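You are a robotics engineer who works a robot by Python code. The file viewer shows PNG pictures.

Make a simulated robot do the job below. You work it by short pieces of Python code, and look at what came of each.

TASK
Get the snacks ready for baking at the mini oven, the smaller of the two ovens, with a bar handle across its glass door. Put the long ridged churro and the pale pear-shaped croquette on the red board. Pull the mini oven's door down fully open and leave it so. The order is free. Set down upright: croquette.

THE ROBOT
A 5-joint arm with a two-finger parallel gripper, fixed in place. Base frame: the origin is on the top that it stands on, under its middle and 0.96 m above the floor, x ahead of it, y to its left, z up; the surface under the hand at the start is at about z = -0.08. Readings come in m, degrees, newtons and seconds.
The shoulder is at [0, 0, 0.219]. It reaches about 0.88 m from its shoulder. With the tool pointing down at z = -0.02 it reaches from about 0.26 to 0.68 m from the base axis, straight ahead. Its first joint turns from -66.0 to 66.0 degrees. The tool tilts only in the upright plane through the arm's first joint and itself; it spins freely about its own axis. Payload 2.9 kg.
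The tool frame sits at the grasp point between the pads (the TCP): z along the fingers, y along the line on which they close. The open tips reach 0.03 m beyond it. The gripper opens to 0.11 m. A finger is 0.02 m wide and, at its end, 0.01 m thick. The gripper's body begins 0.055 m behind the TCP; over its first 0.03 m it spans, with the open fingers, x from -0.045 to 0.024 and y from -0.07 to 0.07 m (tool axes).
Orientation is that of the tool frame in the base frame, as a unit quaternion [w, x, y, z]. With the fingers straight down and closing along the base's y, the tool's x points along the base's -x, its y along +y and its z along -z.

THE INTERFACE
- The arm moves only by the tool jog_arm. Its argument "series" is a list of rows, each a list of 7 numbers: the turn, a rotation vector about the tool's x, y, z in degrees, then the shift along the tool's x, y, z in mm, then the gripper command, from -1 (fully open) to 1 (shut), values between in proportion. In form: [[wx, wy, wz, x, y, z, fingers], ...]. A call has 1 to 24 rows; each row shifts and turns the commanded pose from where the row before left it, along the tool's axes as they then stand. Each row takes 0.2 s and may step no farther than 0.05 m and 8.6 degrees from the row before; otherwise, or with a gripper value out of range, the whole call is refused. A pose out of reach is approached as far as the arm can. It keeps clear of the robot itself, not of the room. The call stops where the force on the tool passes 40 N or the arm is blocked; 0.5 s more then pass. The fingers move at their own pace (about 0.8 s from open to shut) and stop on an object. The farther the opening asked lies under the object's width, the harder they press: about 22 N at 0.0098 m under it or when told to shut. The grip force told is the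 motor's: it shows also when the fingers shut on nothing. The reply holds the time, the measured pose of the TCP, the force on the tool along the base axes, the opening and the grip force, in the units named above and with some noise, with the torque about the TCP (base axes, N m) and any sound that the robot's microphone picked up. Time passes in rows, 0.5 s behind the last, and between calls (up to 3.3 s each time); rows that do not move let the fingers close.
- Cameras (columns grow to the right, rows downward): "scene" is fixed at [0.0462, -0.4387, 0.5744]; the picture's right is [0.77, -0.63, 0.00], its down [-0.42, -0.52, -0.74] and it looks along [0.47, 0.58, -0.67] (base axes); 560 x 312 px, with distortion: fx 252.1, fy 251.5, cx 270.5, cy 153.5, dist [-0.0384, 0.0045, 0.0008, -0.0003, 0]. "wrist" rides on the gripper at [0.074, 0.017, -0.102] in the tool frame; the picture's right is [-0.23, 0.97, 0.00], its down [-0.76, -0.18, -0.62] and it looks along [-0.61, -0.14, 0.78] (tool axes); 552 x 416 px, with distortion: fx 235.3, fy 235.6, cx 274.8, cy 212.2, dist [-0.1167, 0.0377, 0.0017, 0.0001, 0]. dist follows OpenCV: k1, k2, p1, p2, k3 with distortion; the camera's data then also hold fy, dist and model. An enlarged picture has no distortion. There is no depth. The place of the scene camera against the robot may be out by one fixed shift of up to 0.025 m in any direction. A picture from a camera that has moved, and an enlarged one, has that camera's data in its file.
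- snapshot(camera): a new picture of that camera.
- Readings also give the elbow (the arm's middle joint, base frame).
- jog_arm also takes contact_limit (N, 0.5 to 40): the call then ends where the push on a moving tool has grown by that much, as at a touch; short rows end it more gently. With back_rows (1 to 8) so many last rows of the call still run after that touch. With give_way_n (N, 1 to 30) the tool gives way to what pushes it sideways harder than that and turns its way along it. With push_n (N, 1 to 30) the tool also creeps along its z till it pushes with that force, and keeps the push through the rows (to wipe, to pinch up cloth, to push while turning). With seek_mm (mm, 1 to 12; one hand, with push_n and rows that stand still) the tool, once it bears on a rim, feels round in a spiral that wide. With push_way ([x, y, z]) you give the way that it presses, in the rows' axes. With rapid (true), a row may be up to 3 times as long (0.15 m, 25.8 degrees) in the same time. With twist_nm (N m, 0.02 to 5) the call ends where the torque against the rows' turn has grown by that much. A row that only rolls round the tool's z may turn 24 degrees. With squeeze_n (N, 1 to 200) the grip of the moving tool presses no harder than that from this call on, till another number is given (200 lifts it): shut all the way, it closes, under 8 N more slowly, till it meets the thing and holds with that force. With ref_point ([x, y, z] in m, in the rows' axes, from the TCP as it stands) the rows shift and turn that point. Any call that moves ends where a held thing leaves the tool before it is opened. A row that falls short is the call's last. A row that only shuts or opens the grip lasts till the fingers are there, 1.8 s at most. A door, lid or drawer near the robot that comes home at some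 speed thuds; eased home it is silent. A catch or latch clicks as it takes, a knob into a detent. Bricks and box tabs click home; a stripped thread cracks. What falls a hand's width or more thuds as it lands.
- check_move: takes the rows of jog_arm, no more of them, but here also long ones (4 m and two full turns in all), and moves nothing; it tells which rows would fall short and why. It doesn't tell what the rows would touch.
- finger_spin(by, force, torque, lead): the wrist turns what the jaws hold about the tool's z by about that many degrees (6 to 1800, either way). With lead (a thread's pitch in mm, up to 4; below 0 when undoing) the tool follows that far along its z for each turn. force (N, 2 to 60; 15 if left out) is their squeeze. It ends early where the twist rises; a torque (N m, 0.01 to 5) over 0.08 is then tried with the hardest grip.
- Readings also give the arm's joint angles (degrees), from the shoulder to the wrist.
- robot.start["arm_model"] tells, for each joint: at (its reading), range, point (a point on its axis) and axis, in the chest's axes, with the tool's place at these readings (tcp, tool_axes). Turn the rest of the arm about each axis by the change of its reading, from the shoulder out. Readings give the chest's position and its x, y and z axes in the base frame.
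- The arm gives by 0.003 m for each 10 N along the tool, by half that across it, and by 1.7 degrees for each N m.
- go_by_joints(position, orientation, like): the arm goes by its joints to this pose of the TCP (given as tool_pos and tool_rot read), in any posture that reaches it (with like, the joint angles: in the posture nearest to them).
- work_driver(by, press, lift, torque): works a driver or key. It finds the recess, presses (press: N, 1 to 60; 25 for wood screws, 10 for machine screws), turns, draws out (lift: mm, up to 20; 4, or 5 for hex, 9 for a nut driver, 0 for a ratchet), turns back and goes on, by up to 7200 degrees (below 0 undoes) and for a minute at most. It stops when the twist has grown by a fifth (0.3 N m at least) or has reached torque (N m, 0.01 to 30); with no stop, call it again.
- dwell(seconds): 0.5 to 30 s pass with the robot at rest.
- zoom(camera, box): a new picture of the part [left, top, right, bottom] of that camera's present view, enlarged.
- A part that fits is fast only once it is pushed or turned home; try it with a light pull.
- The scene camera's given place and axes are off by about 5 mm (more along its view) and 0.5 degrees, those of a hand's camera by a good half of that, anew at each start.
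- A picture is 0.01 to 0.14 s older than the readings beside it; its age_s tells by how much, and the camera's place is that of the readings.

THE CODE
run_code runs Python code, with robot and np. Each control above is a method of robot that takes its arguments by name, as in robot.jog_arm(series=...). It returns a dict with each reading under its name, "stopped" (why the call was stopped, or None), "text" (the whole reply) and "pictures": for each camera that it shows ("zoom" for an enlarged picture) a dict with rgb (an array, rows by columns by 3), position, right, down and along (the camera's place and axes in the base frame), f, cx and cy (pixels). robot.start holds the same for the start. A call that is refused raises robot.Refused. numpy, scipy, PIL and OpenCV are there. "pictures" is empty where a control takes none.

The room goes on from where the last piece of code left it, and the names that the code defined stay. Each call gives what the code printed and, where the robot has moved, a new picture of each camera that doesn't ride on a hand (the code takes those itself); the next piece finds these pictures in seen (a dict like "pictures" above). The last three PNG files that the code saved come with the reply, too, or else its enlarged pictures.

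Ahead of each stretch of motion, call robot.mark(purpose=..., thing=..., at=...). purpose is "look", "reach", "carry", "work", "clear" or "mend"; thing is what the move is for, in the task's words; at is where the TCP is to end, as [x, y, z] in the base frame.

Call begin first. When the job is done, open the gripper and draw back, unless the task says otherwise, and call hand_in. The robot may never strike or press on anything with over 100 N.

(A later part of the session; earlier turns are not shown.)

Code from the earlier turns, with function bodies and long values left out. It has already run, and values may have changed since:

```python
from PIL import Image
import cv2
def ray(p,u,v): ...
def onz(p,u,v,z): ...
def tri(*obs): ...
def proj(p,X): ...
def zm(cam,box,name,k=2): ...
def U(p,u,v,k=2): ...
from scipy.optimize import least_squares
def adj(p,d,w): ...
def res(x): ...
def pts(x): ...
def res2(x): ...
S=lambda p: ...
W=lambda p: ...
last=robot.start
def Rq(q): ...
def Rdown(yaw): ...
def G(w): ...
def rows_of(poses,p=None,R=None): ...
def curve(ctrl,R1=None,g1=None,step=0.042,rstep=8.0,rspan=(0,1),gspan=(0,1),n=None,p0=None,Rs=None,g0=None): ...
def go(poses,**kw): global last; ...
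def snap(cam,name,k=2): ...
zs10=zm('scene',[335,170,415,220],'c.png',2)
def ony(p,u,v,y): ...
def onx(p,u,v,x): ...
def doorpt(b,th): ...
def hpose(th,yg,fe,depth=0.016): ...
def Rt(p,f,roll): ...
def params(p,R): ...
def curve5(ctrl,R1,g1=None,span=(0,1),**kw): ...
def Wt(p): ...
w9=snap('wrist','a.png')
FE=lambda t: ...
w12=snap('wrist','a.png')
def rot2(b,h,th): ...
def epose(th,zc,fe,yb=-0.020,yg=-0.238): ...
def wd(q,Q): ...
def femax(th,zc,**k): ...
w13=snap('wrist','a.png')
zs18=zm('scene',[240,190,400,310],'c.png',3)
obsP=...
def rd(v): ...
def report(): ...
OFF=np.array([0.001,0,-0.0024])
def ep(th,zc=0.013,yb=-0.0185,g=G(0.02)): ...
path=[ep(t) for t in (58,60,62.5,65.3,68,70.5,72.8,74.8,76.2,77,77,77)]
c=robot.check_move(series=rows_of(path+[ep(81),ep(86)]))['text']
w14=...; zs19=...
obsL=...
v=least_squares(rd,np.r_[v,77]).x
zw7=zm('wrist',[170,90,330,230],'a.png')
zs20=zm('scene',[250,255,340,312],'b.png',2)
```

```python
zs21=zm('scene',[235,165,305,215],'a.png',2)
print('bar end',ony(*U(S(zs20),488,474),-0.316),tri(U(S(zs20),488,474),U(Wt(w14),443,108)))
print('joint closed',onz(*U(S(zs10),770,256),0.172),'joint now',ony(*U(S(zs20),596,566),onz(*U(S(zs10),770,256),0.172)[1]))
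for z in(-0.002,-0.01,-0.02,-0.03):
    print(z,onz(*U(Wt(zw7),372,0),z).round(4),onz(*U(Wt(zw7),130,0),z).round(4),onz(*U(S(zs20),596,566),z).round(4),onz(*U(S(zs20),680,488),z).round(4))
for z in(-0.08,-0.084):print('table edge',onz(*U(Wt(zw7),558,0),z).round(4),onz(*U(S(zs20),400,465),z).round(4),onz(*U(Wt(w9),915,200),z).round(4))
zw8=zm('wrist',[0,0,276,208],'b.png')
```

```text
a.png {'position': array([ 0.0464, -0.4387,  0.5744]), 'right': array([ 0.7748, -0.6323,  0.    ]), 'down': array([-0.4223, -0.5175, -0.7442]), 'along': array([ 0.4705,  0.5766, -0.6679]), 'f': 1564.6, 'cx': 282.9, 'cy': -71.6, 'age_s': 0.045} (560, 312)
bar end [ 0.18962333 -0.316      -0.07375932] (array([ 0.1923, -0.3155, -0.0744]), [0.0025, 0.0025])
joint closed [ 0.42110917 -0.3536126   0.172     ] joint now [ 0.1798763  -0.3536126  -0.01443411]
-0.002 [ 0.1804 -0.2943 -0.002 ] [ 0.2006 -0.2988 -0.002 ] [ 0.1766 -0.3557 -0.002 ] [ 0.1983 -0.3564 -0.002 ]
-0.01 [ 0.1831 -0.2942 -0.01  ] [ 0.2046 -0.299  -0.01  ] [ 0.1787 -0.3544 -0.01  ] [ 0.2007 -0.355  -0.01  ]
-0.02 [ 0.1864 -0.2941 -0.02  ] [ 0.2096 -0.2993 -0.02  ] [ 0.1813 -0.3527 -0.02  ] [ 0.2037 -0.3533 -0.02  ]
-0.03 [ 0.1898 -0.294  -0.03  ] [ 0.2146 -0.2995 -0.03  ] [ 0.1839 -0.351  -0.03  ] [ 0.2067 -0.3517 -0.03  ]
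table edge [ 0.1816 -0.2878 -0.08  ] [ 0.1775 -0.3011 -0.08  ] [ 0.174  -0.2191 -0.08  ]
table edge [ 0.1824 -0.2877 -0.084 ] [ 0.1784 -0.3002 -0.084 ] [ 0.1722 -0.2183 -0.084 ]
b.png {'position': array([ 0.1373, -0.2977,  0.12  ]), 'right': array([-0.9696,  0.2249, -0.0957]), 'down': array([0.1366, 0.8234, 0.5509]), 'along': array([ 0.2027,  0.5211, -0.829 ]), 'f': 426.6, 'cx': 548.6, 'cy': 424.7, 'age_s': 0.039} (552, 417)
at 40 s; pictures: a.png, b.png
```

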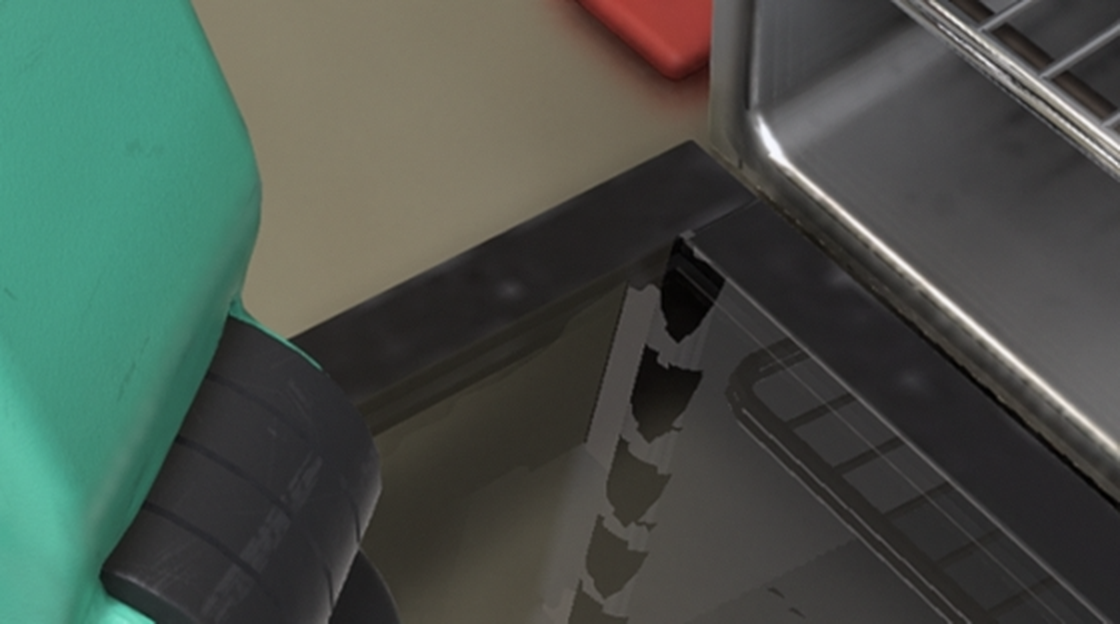

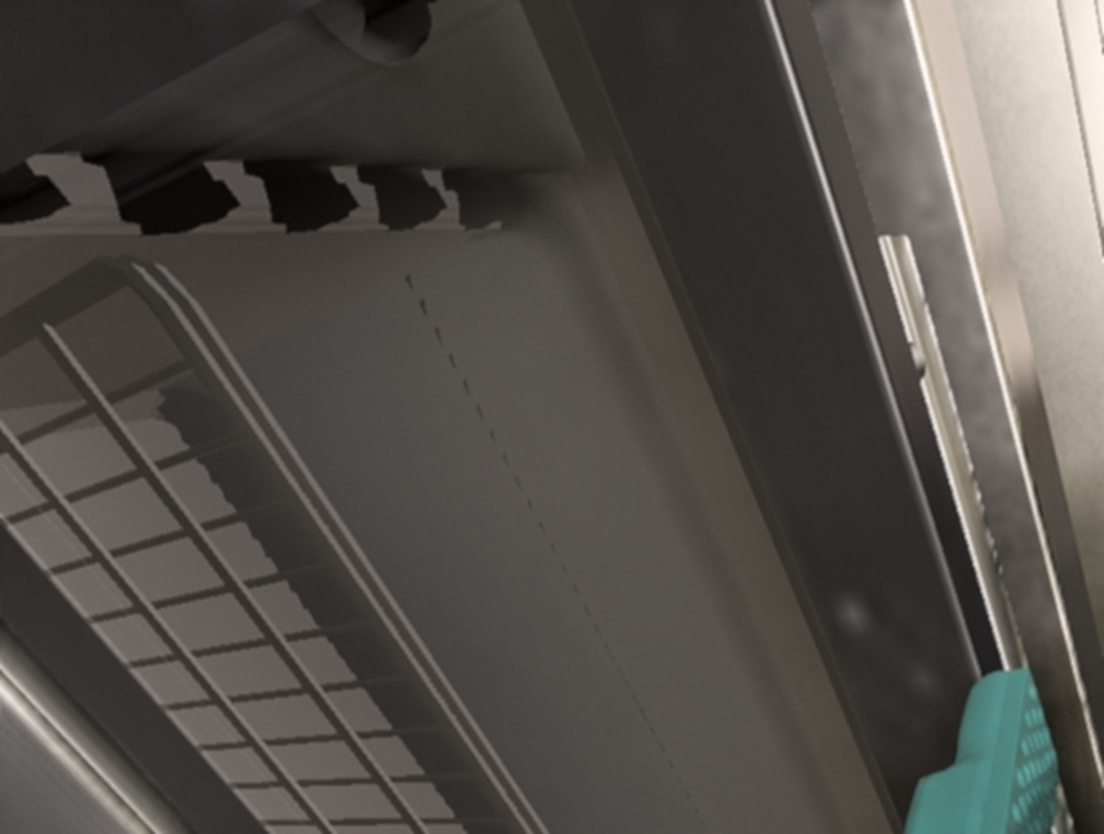

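```python
a=ony(*U(S(zs21),692,140),-0.0236);b=ony(*U(S(zs21),288,339),-0.0236)
print(a,b,'angle',90-np.degrees(np.arctan2(b[2]-a[2],a[0]-b[0])))
print('top edge z by slope',a[2]+(b[2]-a[2])*(a[0]-0.183)/(a[0]-b[0]))
print(onz(*U(S(zs21),675,72),-0.070))
```

```text
[ 0.41885208 -0.0236     -0.05615724] [ 0.28714779 -0.0236     -0.03774049] angle 82.03971190640343
top edge z by slope -0.02317707732744604
[ 0.44100426  0.00872142 -0.07      ]
at 40 s; pictures: none, as the robot has not moved
```

```python
end=np.array([0.27,-0.11,0.30])
path=curve5([(0.163,-0.238,0.13),(0.23,-0.20,0.24),end],Rdown(90),-1.0,span=(0.05,0.8),gspan=(0.25,0.8),step=0.044)
c=robot.check_move(series=rows_of(path))['text'];print(len(path),c,[round(wd(q,Q),3) for q,Q,g in path])
if 'every' in c:
    robot.mark(purpose="clear",thing="mini oven door",at=[float(a) for a in end])
    go(path)
    w15=snap('wrist','a.png')
    zs22=zm('scene',[250,255,340,312],'b.png',2)
    zs23=zm('scene',[200,110,440,312],'c.png',3)
```

```text
10 every row is in reach [np.float64(0.263), np.float64(0.269), np.float64(0.282), np.float64(0.3), np.float64(0.321), np.float64(0.343), np.float64(0.366), np.float64(0.386), np.float64(0.4), np.float64(0.406)]
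clock: 42.2
tool_pos: [0.27, -0.1084, 0.3022]
tool_rot: [0.001, -0.707, 0.707, 0.0]
contact_force: [-0.6, 0.0, 0.0]
moment: [0.02, 0.03, -0.06]
finger_gap: 0.11
finger_force: 0.2
joint angles: [22.0, -12.6, 0.0, 116.6, 0.0, 76.0, -111.9]
elbow: [-0.0416, 0.0183, 0.5561]
joints allow a turn about the tool's z of: [280.0, -60.0]
chest position: [0.0005, 0.0004, 0.2179]
chest axes: [[1.0, 0.0, 0.0], [0.0, 1.0, 0.0], [0.0, 0.0, 1.0]]
err mm [0.  1.6 2.2] deg [ 0.08 -0.08 -0.  ]
b.png {'position': array([ 0.0464, -0.4387,  0.5744]), 'right': array([ 0.7748, -0.6323,  0.    ]), 'down': array([-0.4223, -0.5175, -0.7442]), 'along': array([ 0.4705,  0.5766, -0.6679]), 'f': 1329.4, 'cx': 148.1, 'cy': -539.7, 'age_s': 0.036} (560, 312)
c.png {'position': array([ 0.0464, -0.4387,  0.5744]), 'right': array([ 0.7748, -0.6323,  0.    ]), 'down': array([-0.4223, -0.5175, -0.7442]), 'along': array([ 0.4705,  0.5766, -0.6679]), 'f': 377.6, 'cx': 202.6, 'cy': 66.6, 'age_s': 0.036} (560, 312)
at 42 s; pictures: scene, a.png, b.png, c.png
```

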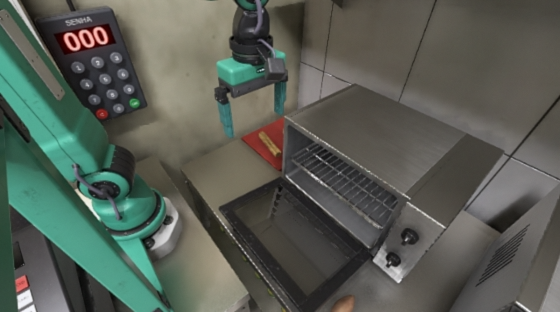

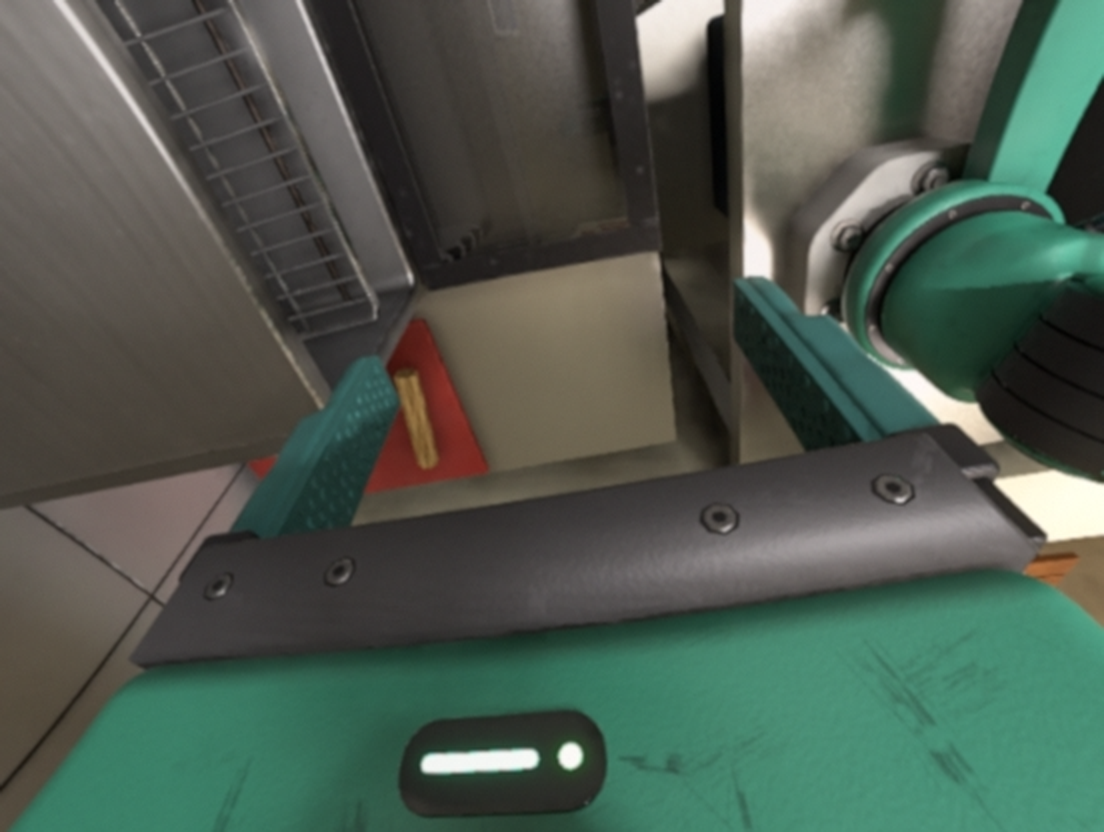

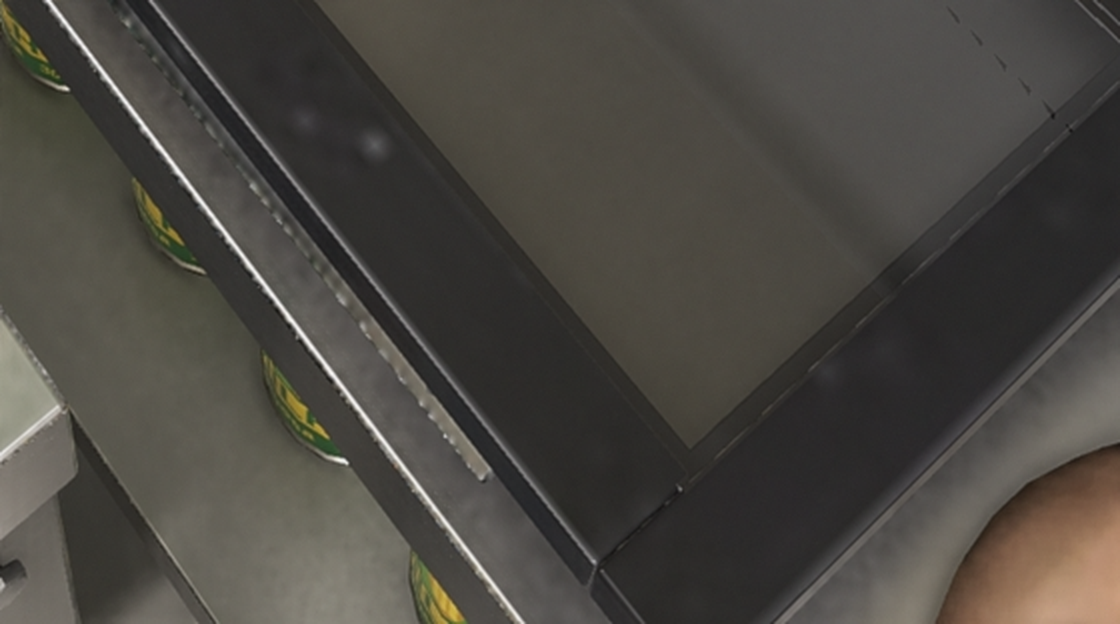

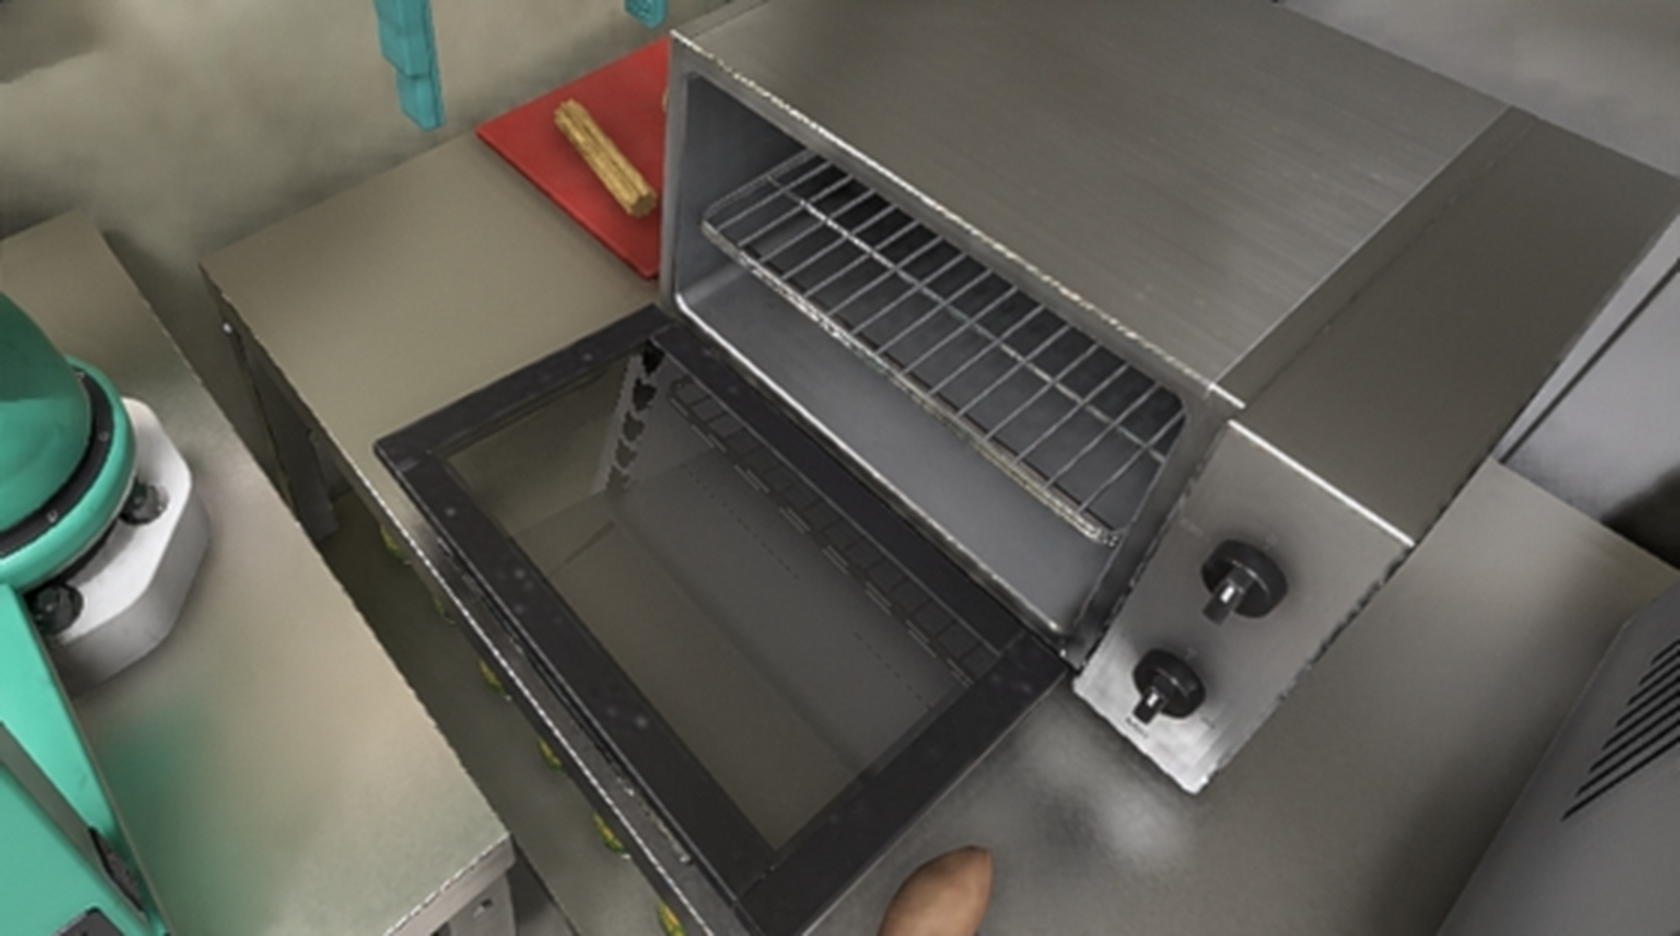

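```python
zs24=zm('scene',[255,115,305,160],'a.png',2)
im=cv2.resize(zs24['rgb'],None,fx=2,fy=2,interpolation=cv2.INTER_CUBIC)
t=np.linspace(0,2*np.pi,24)
for u,w_ in proj(S(zs24),np.stack([0.597+0.024*np.cos(t),0.135+0.024*np.sin(t),0*t-0.05],1))*2: cv2.circle(im,(int(u),int(w_)),2,(0,255,255),-1)
Image.fromarray(im).save('a.png')
print('door far corner',tri(U(S(zs23),375,444,3),U(Wt(w15),659,249)),'hinge corner',tri(U(S(zs21),692,140),U(Wt(w15),429,290)))
```

```text
a.png {'position': array([ 0.0464, -0.4387,  0.5744]), 'right': array([ 0.7748, -0.6323,  0.    ]), 'down': array([-0.4223, -0.5175, -0.7442]), 'along': array([ 0.4705,  0.5766, -0.6679]), 'f': 1738.1, 'cx': 214.1, 'cy': 266.9, 'age_s': 0.036} (560, 312)
door far corner (array([ 0.1872, -0.0215, -0.0309]), [0.001, 0.001]) hinge corner (array([ 0.4185, -0.0252, -0.0545]), [0.0008, 0.0008])
at 42 s; pictures: a.png
```

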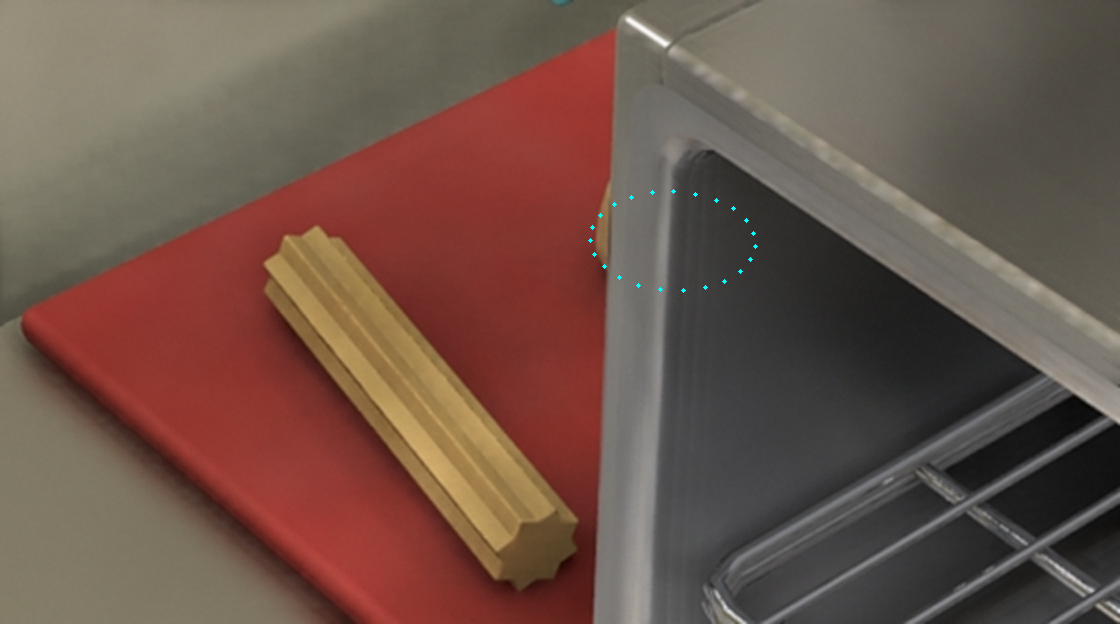

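Request:
hand_in()

```text
Handed in.
```

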